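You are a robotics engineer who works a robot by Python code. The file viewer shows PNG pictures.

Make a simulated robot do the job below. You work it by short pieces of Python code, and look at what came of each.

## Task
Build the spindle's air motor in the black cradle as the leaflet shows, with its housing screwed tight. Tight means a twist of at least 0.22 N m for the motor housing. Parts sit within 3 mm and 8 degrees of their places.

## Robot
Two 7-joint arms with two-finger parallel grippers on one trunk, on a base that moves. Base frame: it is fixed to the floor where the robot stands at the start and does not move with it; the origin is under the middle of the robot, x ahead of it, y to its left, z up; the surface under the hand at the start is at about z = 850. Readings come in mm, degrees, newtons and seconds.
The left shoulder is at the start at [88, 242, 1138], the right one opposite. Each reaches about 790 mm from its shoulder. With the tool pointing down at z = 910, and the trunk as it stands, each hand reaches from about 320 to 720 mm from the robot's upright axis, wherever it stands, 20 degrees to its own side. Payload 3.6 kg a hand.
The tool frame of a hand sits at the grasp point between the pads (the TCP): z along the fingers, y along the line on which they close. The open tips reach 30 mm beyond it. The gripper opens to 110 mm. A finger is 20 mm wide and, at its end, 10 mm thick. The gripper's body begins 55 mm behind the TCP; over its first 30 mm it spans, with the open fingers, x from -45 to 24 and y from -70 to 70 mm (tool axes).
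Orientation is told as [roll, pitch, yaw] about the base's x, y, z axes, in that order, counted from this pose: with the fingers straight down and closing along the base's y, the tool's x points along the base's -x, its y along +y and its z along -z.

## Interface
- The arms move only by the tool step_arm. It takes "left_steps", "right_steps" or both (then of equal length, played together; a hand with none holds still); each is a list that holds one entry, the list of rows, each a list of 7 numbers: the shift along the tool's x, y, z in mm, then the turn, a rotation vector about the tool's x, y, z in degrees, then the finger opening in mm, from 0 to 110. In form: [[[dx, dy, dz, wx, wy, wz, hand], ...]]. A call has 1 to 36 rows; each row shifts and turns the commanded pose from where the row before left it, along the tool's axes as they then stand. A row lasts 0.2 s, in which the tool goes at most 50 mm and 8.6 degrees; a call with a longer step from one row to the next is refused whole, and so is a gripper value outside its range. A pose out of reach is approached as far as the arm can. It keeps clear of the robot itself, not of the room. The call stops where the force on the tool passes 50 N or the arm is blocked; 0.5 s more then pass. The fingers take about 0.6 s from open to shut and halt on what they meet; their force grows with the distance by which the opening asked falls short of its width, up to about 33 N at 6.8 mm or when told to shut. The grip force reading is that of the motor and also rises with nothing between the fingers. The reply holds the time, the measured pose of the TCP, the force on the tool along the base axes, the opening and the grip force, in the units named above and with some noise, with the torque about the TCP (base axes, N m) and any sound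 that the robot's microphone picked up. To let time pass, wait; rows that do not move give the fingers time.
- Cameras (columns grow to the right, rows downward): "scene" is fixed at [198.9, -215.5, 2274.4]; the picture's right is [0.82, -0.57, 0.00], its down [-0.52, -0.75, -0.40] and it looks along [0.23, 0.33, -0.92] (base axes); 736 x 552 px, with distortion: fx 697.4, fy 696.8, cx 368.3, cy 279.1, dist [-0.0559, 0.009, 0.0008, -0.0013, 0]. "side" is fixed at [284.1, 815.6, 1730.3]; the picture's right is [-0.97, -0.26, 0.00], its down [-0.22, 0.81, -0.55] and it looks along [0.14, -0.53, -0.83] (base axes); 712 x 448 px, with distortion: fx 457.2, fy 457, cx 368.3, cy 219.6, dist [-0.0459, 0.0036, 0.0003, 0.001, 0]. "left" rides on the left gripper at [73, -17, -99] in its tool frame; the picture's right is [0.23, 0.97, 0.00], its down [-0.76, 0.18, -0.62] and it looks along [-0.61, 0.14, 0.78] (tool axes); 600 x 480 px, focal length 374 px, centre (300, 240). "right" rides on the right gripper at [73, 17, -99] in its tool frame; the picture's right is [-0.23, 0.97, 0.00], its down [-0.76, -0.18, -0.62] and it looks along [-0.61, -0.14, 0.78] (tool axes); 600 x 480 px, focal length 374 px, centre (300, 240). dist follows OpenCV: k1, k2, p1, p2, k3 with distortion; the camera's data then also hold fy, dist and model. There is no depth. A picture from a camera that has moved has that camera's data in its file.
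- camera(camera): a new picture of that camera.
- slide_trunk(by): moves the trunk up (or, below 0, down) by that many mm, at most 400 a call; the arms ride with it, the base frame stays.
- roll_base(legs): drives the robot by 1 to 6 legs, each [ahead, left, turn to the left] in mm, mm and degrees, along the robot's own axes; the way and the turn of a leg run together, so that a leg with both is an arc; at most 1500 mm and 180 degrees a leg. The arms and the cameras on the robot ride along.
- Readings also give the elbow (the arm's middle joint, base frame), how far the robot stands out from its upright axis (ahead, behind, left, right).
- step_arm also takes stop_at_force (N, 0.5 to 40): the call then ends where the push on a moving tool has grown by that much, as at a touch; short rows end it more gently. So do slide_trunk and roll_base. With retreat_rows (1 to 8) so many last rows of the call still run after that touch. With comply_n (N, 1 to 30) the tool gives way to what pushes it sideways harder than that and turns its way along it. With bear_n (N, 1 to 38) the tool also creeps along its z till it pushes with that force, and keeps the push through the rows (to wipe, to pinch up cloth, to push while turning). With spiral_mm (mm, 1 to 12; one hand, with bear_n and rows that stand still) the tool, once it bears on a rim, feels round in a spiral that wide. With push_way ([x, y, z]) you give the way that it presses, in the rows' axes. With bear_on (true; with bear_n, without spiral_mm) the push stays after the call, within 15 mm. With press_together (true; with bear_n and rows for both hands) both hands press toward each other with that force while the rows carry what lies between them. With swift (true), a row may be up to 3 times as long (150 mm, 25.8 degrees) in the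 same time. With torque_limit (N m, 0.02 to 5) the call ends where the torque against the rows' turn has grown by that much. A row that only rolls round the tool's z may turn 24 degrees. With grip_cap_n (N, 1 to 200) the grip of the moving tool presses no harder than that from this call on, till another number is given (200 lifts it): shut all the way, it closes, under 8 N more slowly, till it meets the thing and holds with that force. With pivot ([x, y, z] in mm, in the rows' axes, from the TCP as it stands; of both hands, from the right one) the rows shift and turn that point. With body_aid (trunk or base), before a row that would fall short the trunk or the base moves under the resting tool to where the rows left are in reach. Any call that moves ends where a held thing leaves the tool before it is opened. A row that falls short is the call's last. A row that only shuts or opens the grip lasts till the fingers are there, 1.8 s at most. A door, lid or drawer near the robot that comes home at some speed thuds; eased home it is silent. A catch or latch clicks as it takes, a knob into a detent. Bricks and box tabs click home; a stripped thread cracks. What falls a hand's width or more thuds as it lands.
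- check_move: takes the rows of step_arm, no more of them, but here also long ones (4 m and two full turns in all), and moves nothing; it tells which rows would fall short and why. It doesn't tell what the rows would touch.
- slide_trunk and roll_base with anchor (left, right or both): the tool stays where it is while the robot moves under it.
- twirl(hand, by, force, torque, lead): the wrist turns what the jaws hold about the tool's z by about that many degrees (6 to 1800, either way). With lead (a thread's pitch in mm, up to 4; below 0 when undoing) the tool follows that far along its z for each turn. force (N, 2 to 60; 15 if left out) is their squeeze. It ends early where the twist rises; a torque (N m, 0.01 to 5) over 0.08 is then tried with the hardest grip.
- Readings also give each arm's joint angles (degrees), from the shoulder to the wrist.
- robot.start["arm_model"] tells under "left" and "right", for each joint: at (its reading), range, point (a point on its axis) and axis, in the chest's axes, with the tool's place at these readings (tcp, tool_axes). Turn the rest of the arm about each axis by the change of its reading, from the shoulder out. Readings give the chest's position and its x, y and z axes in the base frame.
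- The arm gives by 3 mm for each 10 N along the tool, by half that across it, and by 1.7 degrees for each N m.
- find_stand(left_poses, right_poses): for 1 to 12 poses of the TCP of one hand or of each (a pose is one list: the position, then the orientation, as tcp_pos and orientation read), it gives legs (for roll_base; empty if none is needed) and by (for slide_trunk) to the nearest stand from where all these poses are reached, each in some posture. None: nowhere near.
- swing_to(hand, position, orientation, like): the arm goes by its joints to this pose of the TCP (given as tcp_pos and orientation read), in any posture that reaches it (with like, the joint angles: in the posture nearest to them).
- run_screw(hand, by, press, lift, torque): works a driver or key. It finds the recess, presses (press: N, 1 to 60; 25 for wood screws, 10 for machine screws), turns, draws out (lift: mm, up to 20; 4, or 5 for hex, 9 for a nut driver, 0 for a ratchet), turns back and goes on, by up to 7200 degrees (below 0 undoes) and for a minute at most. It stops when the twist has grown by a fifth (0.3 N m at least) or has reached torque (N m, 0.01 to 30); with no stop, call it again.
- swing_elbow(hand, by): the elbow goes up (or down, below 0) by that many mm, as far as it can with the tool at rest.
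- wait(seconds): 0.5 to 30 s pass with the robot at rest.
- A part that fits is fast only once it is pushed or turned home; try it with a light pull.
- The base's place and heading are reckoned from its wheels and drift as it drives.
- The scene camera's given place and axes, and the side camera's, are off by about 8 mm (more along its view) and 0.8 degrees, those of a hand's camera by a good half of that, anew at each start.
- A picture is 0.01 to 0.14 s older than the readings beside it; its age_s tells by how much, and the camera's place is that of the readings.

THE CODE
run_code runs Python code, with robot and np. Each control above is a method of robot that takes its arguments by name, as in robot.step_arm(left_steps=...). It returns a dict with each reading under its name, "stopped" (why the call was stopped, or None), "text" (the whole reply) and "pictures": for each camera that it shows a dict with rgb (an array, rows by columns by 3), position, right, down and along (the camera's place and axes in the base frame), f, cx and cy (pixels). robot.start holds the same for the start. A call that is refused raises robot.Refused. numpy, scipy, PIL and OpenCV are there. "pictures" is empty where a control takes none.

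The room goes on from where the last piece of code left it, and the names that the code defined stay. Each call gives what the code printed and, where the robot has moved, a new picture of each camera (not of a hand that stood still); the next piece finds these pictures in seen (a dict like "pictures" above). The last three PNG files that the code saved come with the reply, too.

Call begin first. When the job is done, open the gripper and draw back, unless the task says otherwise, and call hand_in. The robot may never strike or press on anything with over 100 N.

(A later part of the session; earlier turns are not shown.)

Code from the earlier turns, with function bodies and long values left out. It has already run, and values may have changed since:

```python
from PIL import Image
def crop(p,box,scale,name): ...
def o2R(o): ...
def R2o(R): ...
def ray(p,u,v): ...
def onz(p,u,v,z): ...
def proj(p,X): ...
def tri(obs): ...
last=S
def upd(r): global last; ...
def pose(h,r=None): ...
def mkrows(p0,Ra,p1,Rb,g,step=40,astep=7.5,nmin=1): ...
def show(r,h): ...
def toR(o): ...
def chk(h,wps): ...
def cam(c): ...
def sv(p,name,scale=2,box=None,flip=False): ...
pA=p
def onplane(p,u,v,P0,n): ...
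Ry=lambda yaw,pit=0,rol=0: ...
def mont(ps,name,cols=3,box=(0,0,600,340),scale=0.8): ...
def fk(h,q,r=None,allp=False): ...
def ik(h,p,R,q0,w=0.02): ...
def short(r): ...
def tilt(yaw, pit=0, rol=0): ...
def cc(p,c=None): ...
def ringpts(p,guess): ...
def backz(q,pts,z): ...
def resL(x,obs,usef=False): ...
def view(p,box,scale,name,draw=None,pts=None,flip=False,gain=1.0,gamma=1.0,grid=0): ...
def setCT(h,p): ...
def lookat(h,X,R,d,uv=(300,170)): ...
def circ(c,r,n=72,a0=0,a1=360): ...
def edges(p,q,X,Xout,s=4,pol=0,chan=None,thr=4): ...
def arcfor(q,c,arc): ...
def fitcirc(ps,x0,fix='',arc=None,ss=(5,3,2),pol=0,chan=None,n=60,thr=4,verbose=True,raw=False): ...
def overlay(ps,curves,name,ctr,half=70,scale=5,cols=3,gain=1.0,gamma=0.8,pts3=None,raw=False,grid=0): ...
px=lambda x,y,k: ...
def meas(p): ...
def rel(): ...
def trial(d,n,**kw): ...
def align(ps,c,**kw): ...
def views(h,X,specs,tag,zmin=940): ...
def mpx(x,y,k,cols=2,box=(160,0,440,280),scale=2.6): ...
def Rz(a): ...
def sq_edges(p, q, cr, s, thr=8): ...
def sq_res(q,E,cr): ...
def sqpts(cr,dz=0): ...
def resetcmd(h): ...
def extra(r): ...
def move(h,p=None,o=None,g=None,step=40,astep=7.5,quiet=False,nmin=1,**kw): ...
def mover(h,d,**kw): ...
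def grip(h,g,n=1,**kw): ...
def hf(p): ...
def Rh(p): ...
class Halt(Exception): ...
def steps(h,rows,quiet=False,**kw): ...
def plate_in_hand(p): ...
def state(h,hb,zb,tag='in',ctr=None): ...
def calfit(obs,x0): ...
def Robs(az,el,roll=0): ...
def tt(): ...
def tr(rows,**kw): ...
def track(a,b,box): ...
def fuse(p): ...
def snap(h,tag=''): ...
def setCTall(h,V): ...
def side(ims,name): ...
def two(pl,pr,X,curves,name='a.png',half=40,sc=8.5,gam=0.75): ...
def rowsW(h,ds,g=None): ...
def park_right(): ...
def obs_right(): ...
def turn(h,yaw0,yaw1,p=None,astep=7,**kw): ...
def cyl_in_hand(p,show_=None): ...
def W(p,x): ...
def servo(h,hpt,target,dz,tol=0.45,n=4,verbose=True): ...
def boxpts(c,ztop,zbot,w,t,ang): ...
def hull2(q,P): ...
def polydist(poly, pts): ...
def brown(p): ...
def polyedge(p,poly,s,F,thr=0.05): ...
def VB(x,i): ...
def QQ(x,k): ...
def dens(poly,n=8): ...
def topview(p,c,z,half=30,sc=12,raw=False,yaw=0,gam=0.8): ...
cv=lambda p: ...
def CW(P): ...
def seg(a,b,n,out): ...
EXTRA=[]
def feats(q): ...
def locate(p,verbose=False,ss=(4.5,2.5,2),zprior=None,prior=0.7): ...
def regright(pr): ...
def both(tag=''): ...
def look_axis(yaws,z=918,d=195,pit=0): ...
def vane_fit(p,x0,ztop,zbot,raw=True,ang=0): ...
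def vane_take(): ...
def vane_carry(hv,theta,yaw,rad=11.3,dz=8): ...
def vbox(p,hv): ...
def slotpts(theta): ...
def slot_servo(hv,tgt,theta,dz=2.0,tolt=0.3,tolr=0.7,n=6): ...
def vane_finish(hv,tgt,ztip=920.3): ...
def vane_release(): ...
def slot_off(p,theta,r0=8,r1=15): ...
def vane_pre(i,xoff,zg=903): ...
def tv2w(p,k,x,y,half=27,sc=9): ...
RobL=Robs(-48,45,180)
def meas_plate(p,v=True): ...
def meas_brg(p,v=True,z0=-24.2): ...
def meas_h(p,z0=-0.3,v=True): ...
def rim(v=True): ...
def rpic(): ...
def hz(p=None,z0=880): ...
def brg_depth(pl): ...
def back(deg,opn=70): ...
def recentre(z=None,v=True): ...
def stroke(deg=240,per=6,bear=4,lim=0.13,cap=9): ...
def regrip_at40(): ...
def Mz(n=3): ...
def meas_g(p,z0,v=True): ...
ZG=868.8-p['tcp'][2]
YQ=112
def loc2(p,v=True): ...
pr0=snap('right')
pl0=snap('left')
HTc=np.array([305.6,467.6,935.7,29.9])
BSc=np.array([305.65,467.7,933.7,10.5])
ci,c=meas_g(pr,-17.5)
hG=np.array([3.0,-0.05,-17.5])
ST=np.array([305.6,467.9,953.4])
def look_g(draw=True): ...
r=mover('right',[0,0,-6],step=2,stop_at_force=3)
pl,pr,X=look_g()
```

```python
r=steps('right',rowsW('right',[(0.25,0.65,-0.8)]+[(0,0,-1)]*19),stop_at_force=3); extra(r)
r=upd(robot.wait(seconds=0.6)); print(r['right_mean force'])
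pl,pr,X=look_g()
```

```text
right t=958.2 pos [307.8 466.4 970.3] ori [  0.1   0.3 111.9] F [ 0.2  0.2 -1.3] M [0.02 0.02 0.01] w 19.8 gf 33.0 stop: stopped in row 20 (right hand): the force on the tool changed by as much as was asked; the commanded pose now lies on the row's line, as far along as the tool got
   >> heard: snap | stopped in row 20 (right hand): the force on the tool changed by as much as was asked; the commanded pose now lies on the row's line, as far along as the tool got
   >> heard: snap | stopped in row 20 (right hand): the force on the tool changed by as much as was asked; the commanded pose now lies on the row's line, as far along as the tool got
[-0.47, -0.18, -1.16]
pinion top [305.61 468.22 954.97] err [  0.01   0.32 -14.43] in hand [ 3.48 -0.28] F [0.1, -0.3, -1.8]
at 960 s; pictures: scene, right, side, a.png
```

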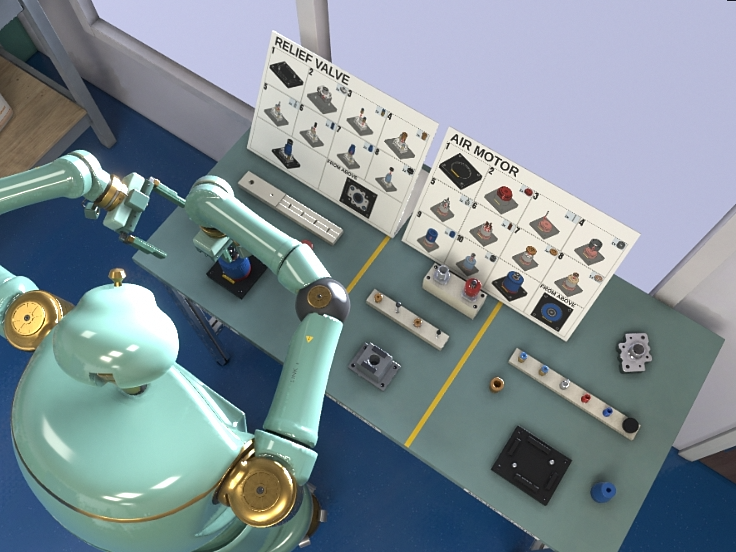

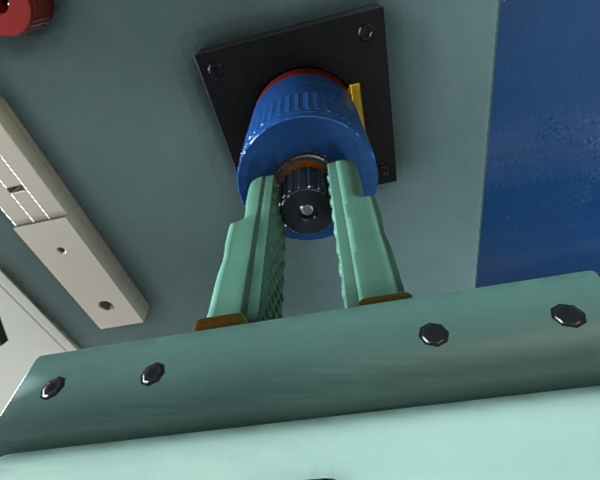

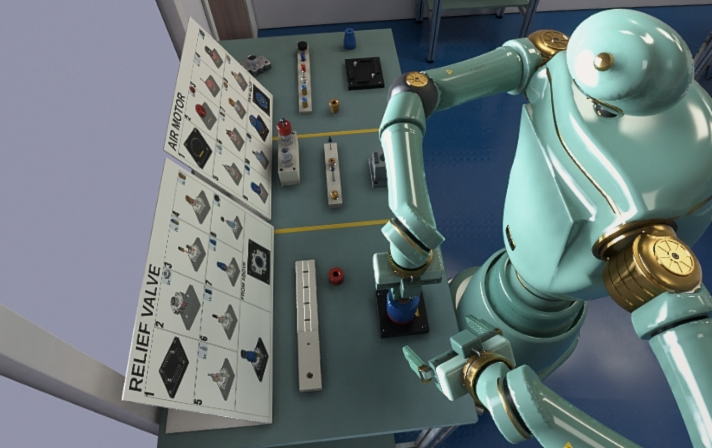

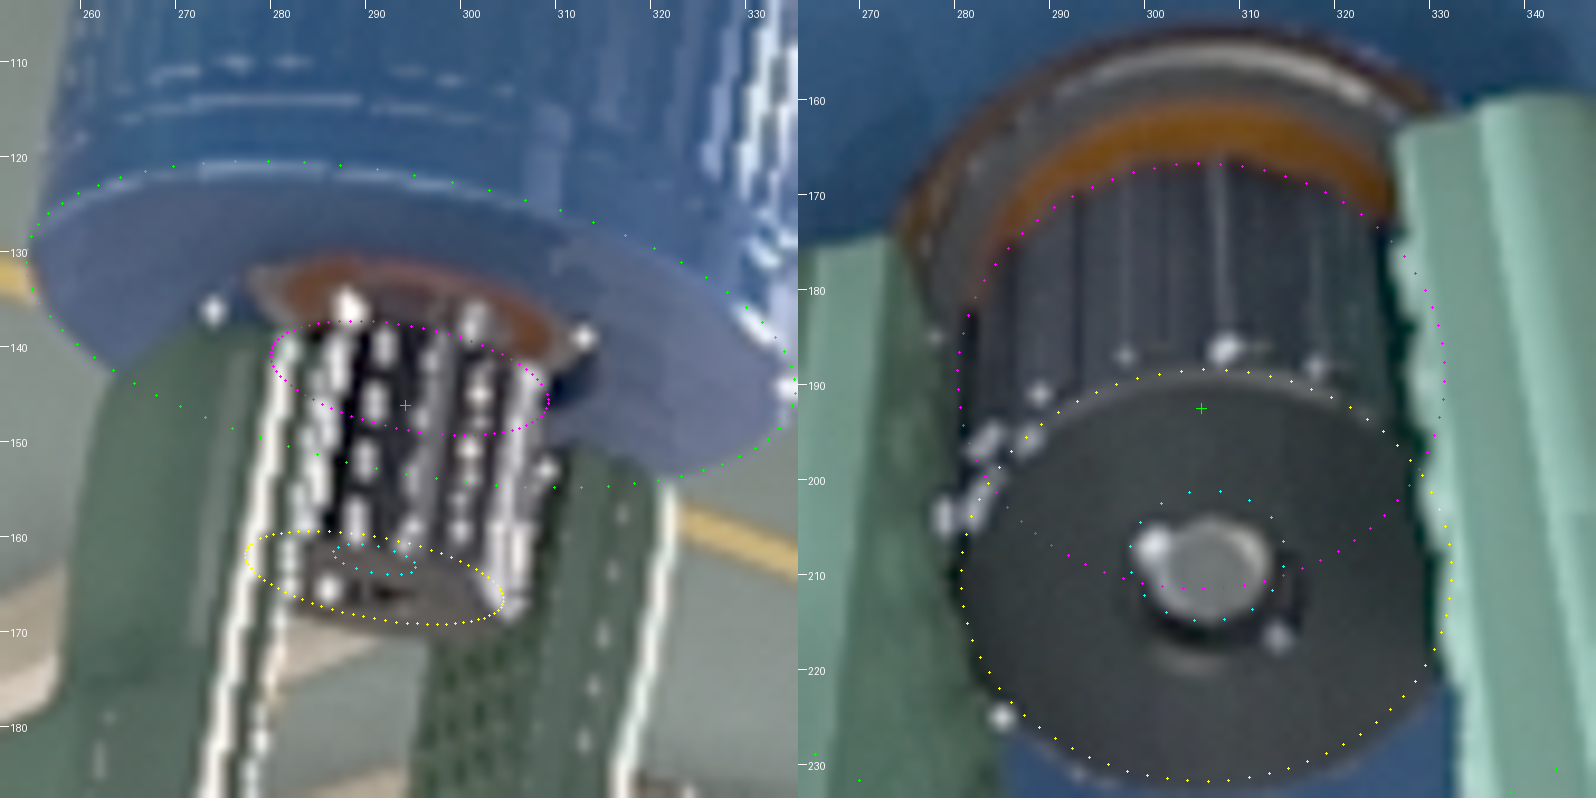

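```python
r=steps('right',[[0,0,0,0,0,0,0.]]*6,bear_n=12); extra(r)
pl,pr,X1=look_g(False)
r=upd(robot.wait(seconds=0.6)); print('after push',r['right_mean force'])
fz=r['right_mean force'][2]
for i in range(10):
    if fz<-2.6: break
    r=steps('right',rowsW('right',[(0,0,0.6),(0,0,0),(0,0,0),(0,0,0)]),quiet=True)
    fz=r['right_mean force'][2]; print(i,r['right_tcp_pos'],r['right_mean force'],r['stopped'],[l for l in r['text'].split('\n') if 'heard' in l])
    if r['right_tcp_pos'][2]>973: break
pl,pr,X2=look_g()
```

```text
right t=961.2 pos [307.6 466.1 970.2] ori [ -0.1   0.2 111.9] F [ 0.2  1.  11.3] M [0.05 0.01 0.02] w 19.8 gf 32.4 stop: None
pinion top [305.27 467.76 954.54] err [ -0.33  -0.14 -14.86] in hand [ 3.48 -0.28] F [2.1, 1.2, 10.3]
after push [0.87, 0.5, 10.14]
0 [307.5, 465.9, 970.2] [1.22, 1.11, 10.16] None []
1 [307.6, 466.0, 970.2] [-0.12, -1.15, 8.21] None []
2 [307.3, 466.0, 970.2] [1.29, -0.46, 5.76] None []
3 [307.3, 466.0, 970.2] [2.11, -0.37, 5.69] None []
4 [307.3, 466.0, 970.2] [1.58, -0.37, 5.47] None []
5 [307.5, 466.1, 970.2] [-0.07, -0.88, 3.49] None []
6 [307.1, 466.9, 971.5] [1.46, -0.25, 3.48] None []
7 [307.4, 467.1, 971.5] [-0.05, -0.67, 1.44] None []
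8 [307.1, 467.1, 971.6] [0.75, -0.69, -1.43] None []
9 [307.5, 467.3, 972.0] [-0.42, -1.07, -3.11] None []
pinion top [304.96 468.38 955.34] err [ -0.64   0.48 -14.06] in hand [ 3.48 -0.27] F [0.5, -1.9, -4.0]
at 973 s; pictures: scene, side, a.png
```

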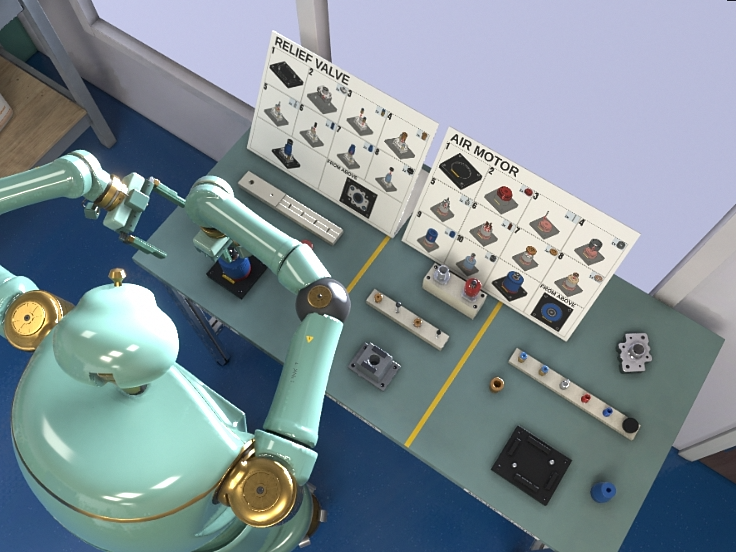

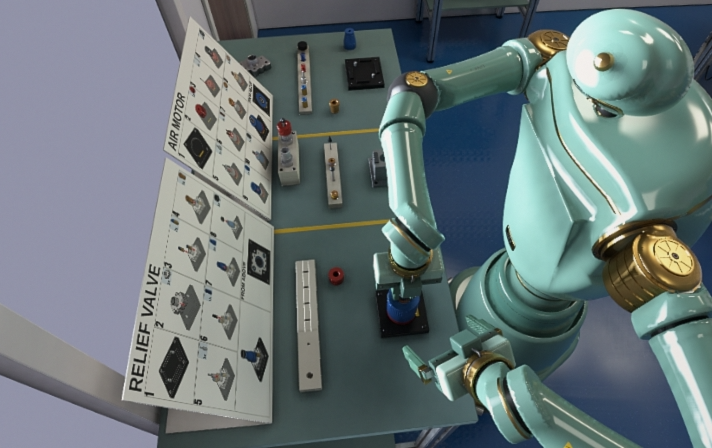

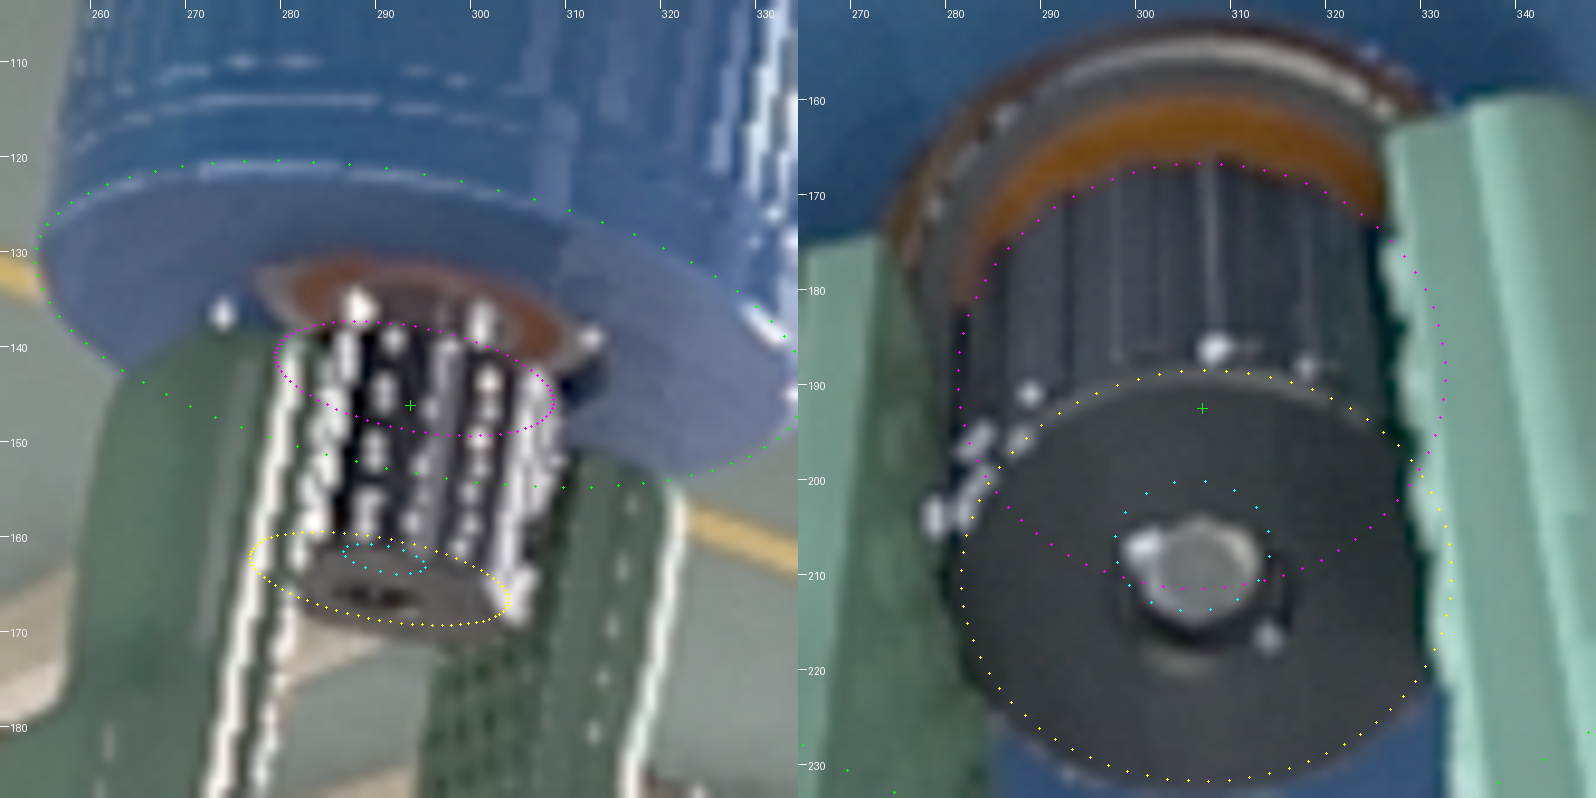

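```python
r=steps('right',[[0,0,0,0,0,0,0.]]*6,bear_n=5); extra(r)
r=grip('right',40,n=3)
r=mover('right',[0,0,50],step=8)
r=grip('right',90,quiet=True)
pr=loc2(snap('right')); pl=loc2(snap('left'))
Xp=np.array([305.6,467.8,954.6])
two(pl,pr,[305.6,467.8,915],[circ(HTc,29.9),circ(Xp,10.0),circ([305.4,467.6,875.5],29.6)],half=110,sc=3.6,gam=0.65)
```

```text
right t=974.2 pos [307.5 467.3 971.5] ori [  0.    0.1 112. ] F [-0.5 -1.8  2.8] M [-0.08  0.05  0.02] w 19.8 gf 33.3 stop: None
right t=975.2 pos [307.3 467.9 969.4] ori [  0.    0.1 112. ] F [-0.2 -0.6  1.1] M [-0.02 -0.01 -0.01] w 40.1 gf 0.0 stop: None
right t=977.0 pos [ 306.3  466.4 1018.4] ori [  0.    0.1 111.9] F [-1.  -0.1  0.1] M [0.04 0.01 0.04] w 40.1 gf 0.2 stop: None
locate off [-0.   -0.02  0.02] {'c0': 38, 'c1': 22, 's0': 26, 's1': 7, 's2': 33, 'yr': 0}
locate off [-0.07 -0.    0.08] {'c0': 43, 'c1': 29, 's0': 28, 's1': 15, 's2': 18, 's3': 12, 'yl': 0}
at 979 s; pictures: scene, right, side, a.png
```

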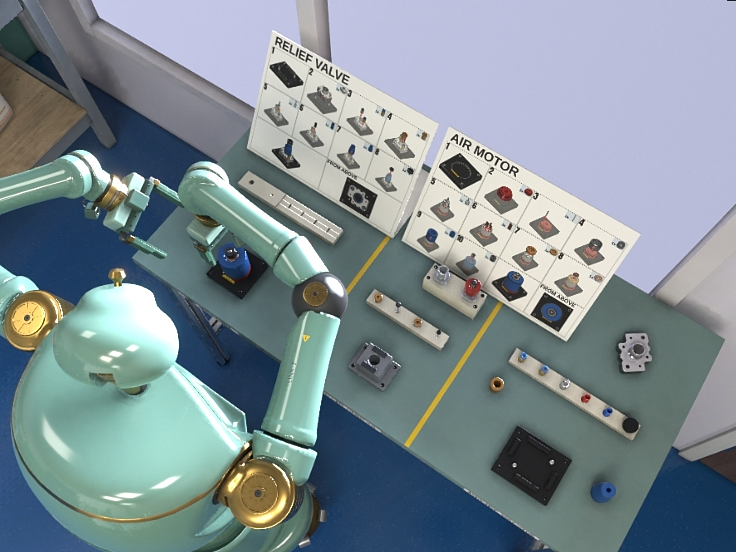

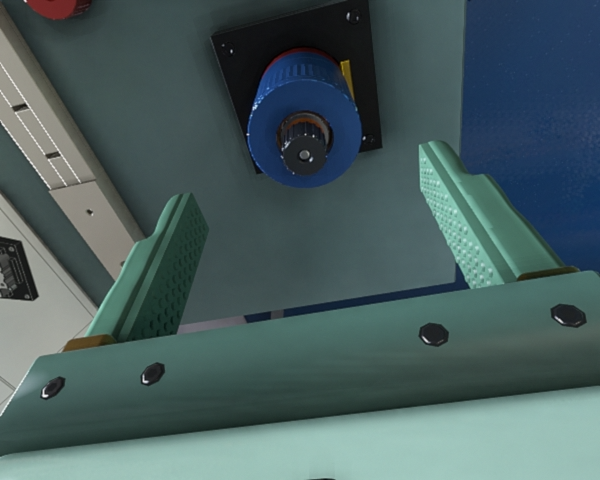

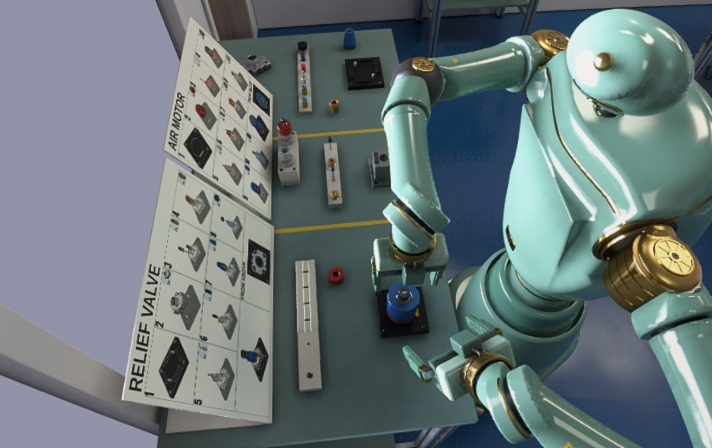

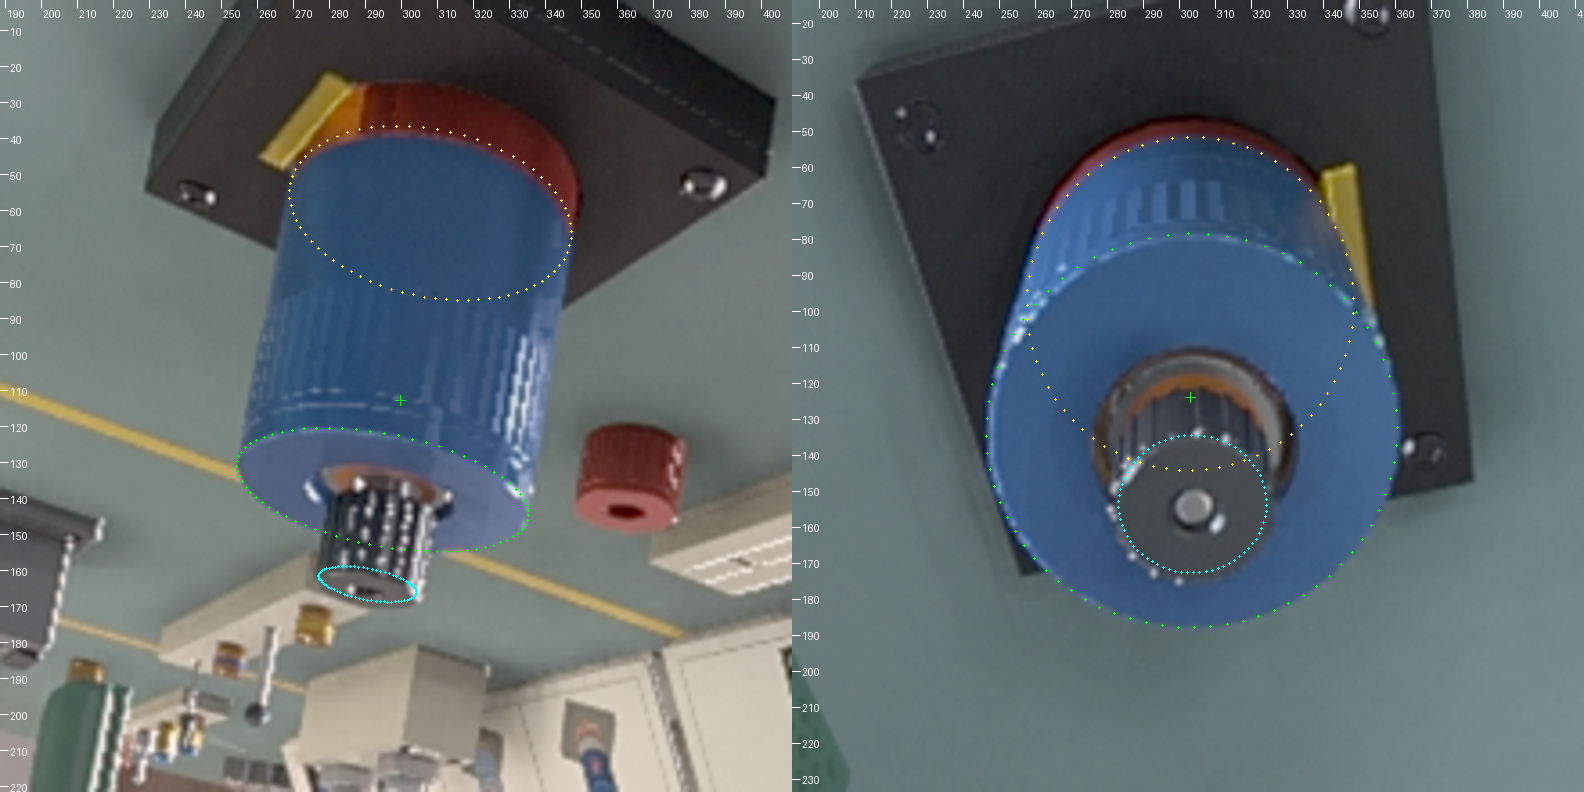

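```python
r=mover('right',[0,0,45],step=20,quiet=True)
r=move('right',[400,220,1080],Ry(97),g=110,quiet=True)
r=move('right',[430,-60,1090],Ry(80),quiet=True); show(r,'right')
r=move('left',[170,640,1100],RobL,quiet=True); show(r,'left')
s0=robot.start['pictures']['scene']; s1=cam('scene')
box=(120,140,736,552)
side([Image.fromarray(x['rgb']).crop(box).resize((862,577),Image.LANCZOS) for x in (s0,s1)],'a.png')
im=Image.fromarray(pA['rgb']).rotate(180).crop((300,310,590,480)).resize((1160,680),Image.BICUBIC)
im2=Image.fromarray(pl['rgb']).crop((215,10,415,190)).rotate(180).resize((755,680),Image.BICUBIC)
side([im,im2],'b.png')
```

```text
right t=983.9 pos [ 429.1  -61.4 1089. ] ori [ 0.  -0.2 80. ] F [-0.1  0.   0.8] M [0.02 0.03 0.  ] w 110.1 gf 0.1 stop: None
left t=985.2 pos [ 170.7  639.7 1099.3] ori [  0.2 -45.1 -48.3] F [ 0.4 -0.2  0.9] M [-0.05  0.    0.04] w 109.8 gf 0.0 stop: None
at 985 s; pictures: scene, right, left, side, a.png, b.png
```

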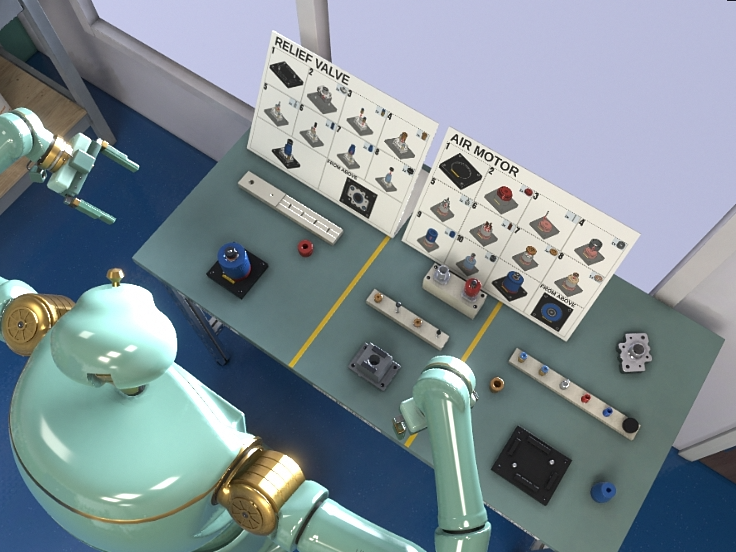

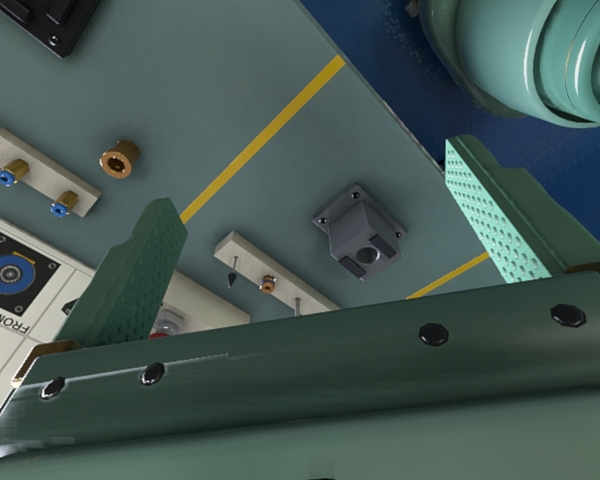

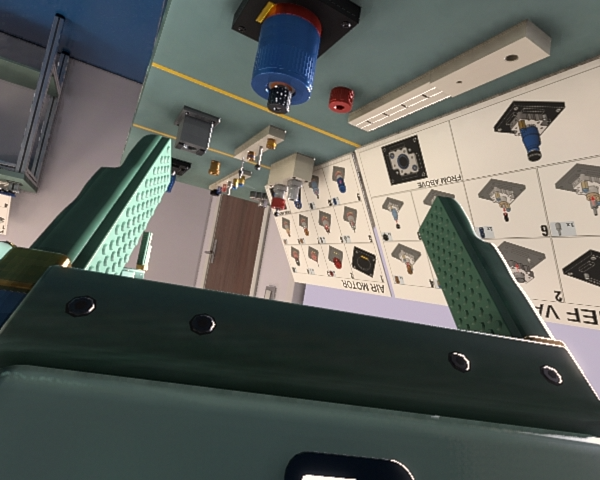

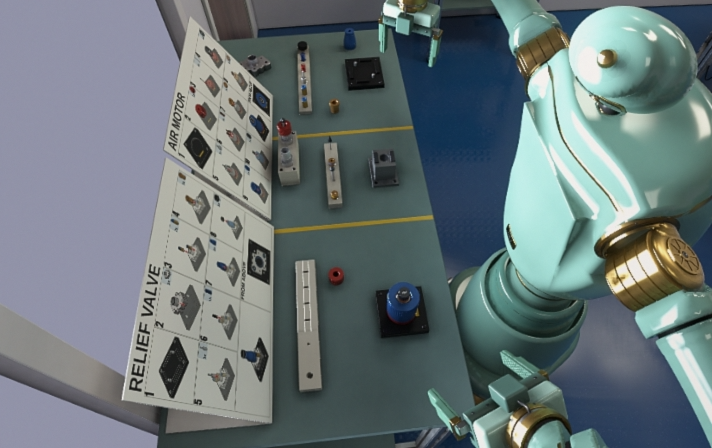

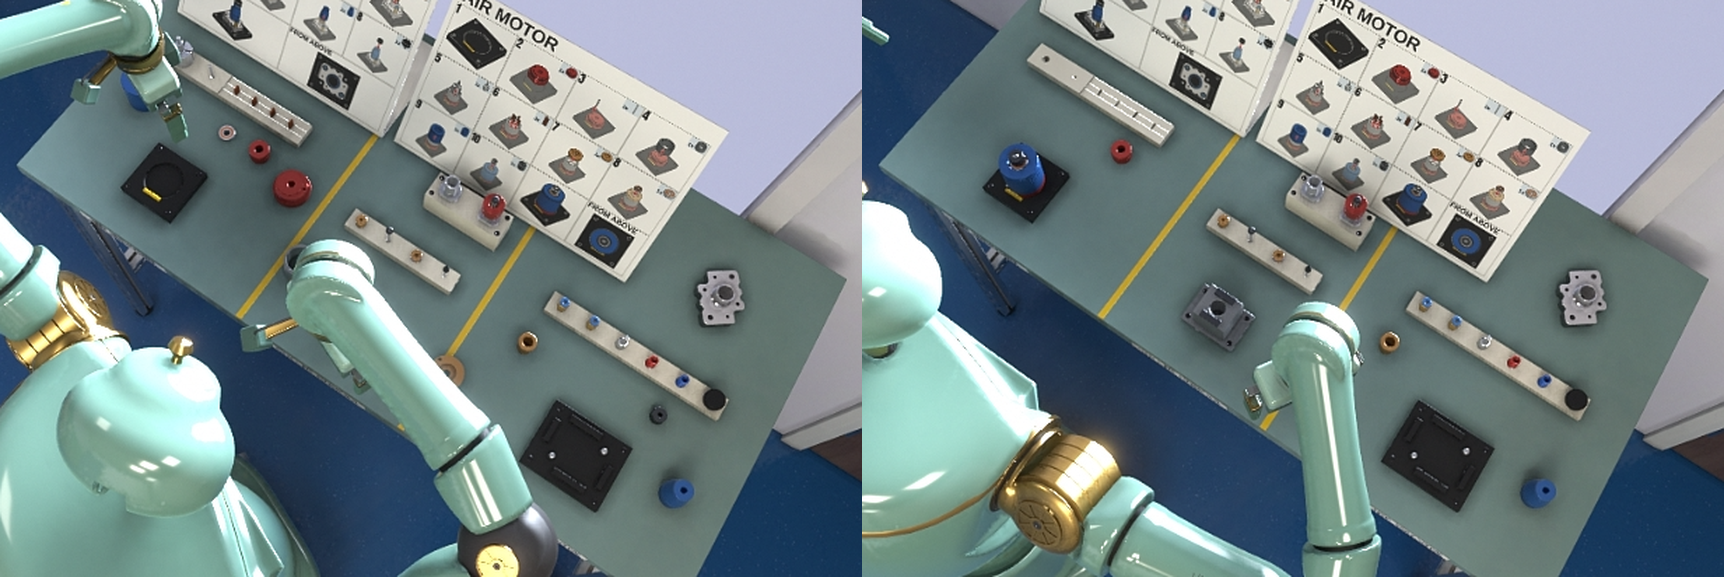

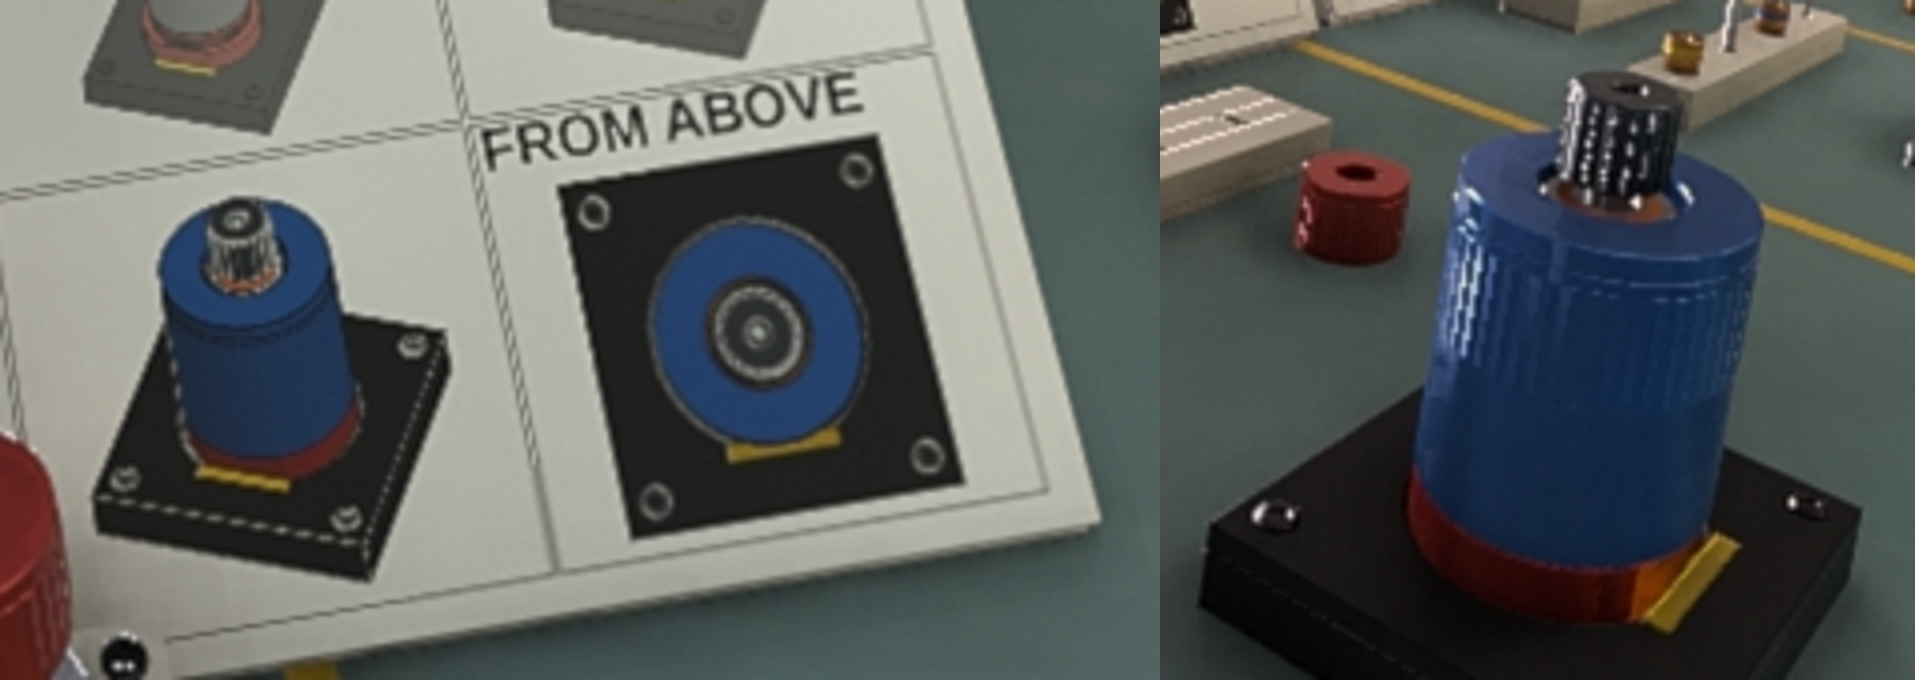

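Request:
hand_in()

```text
Handed in.
```

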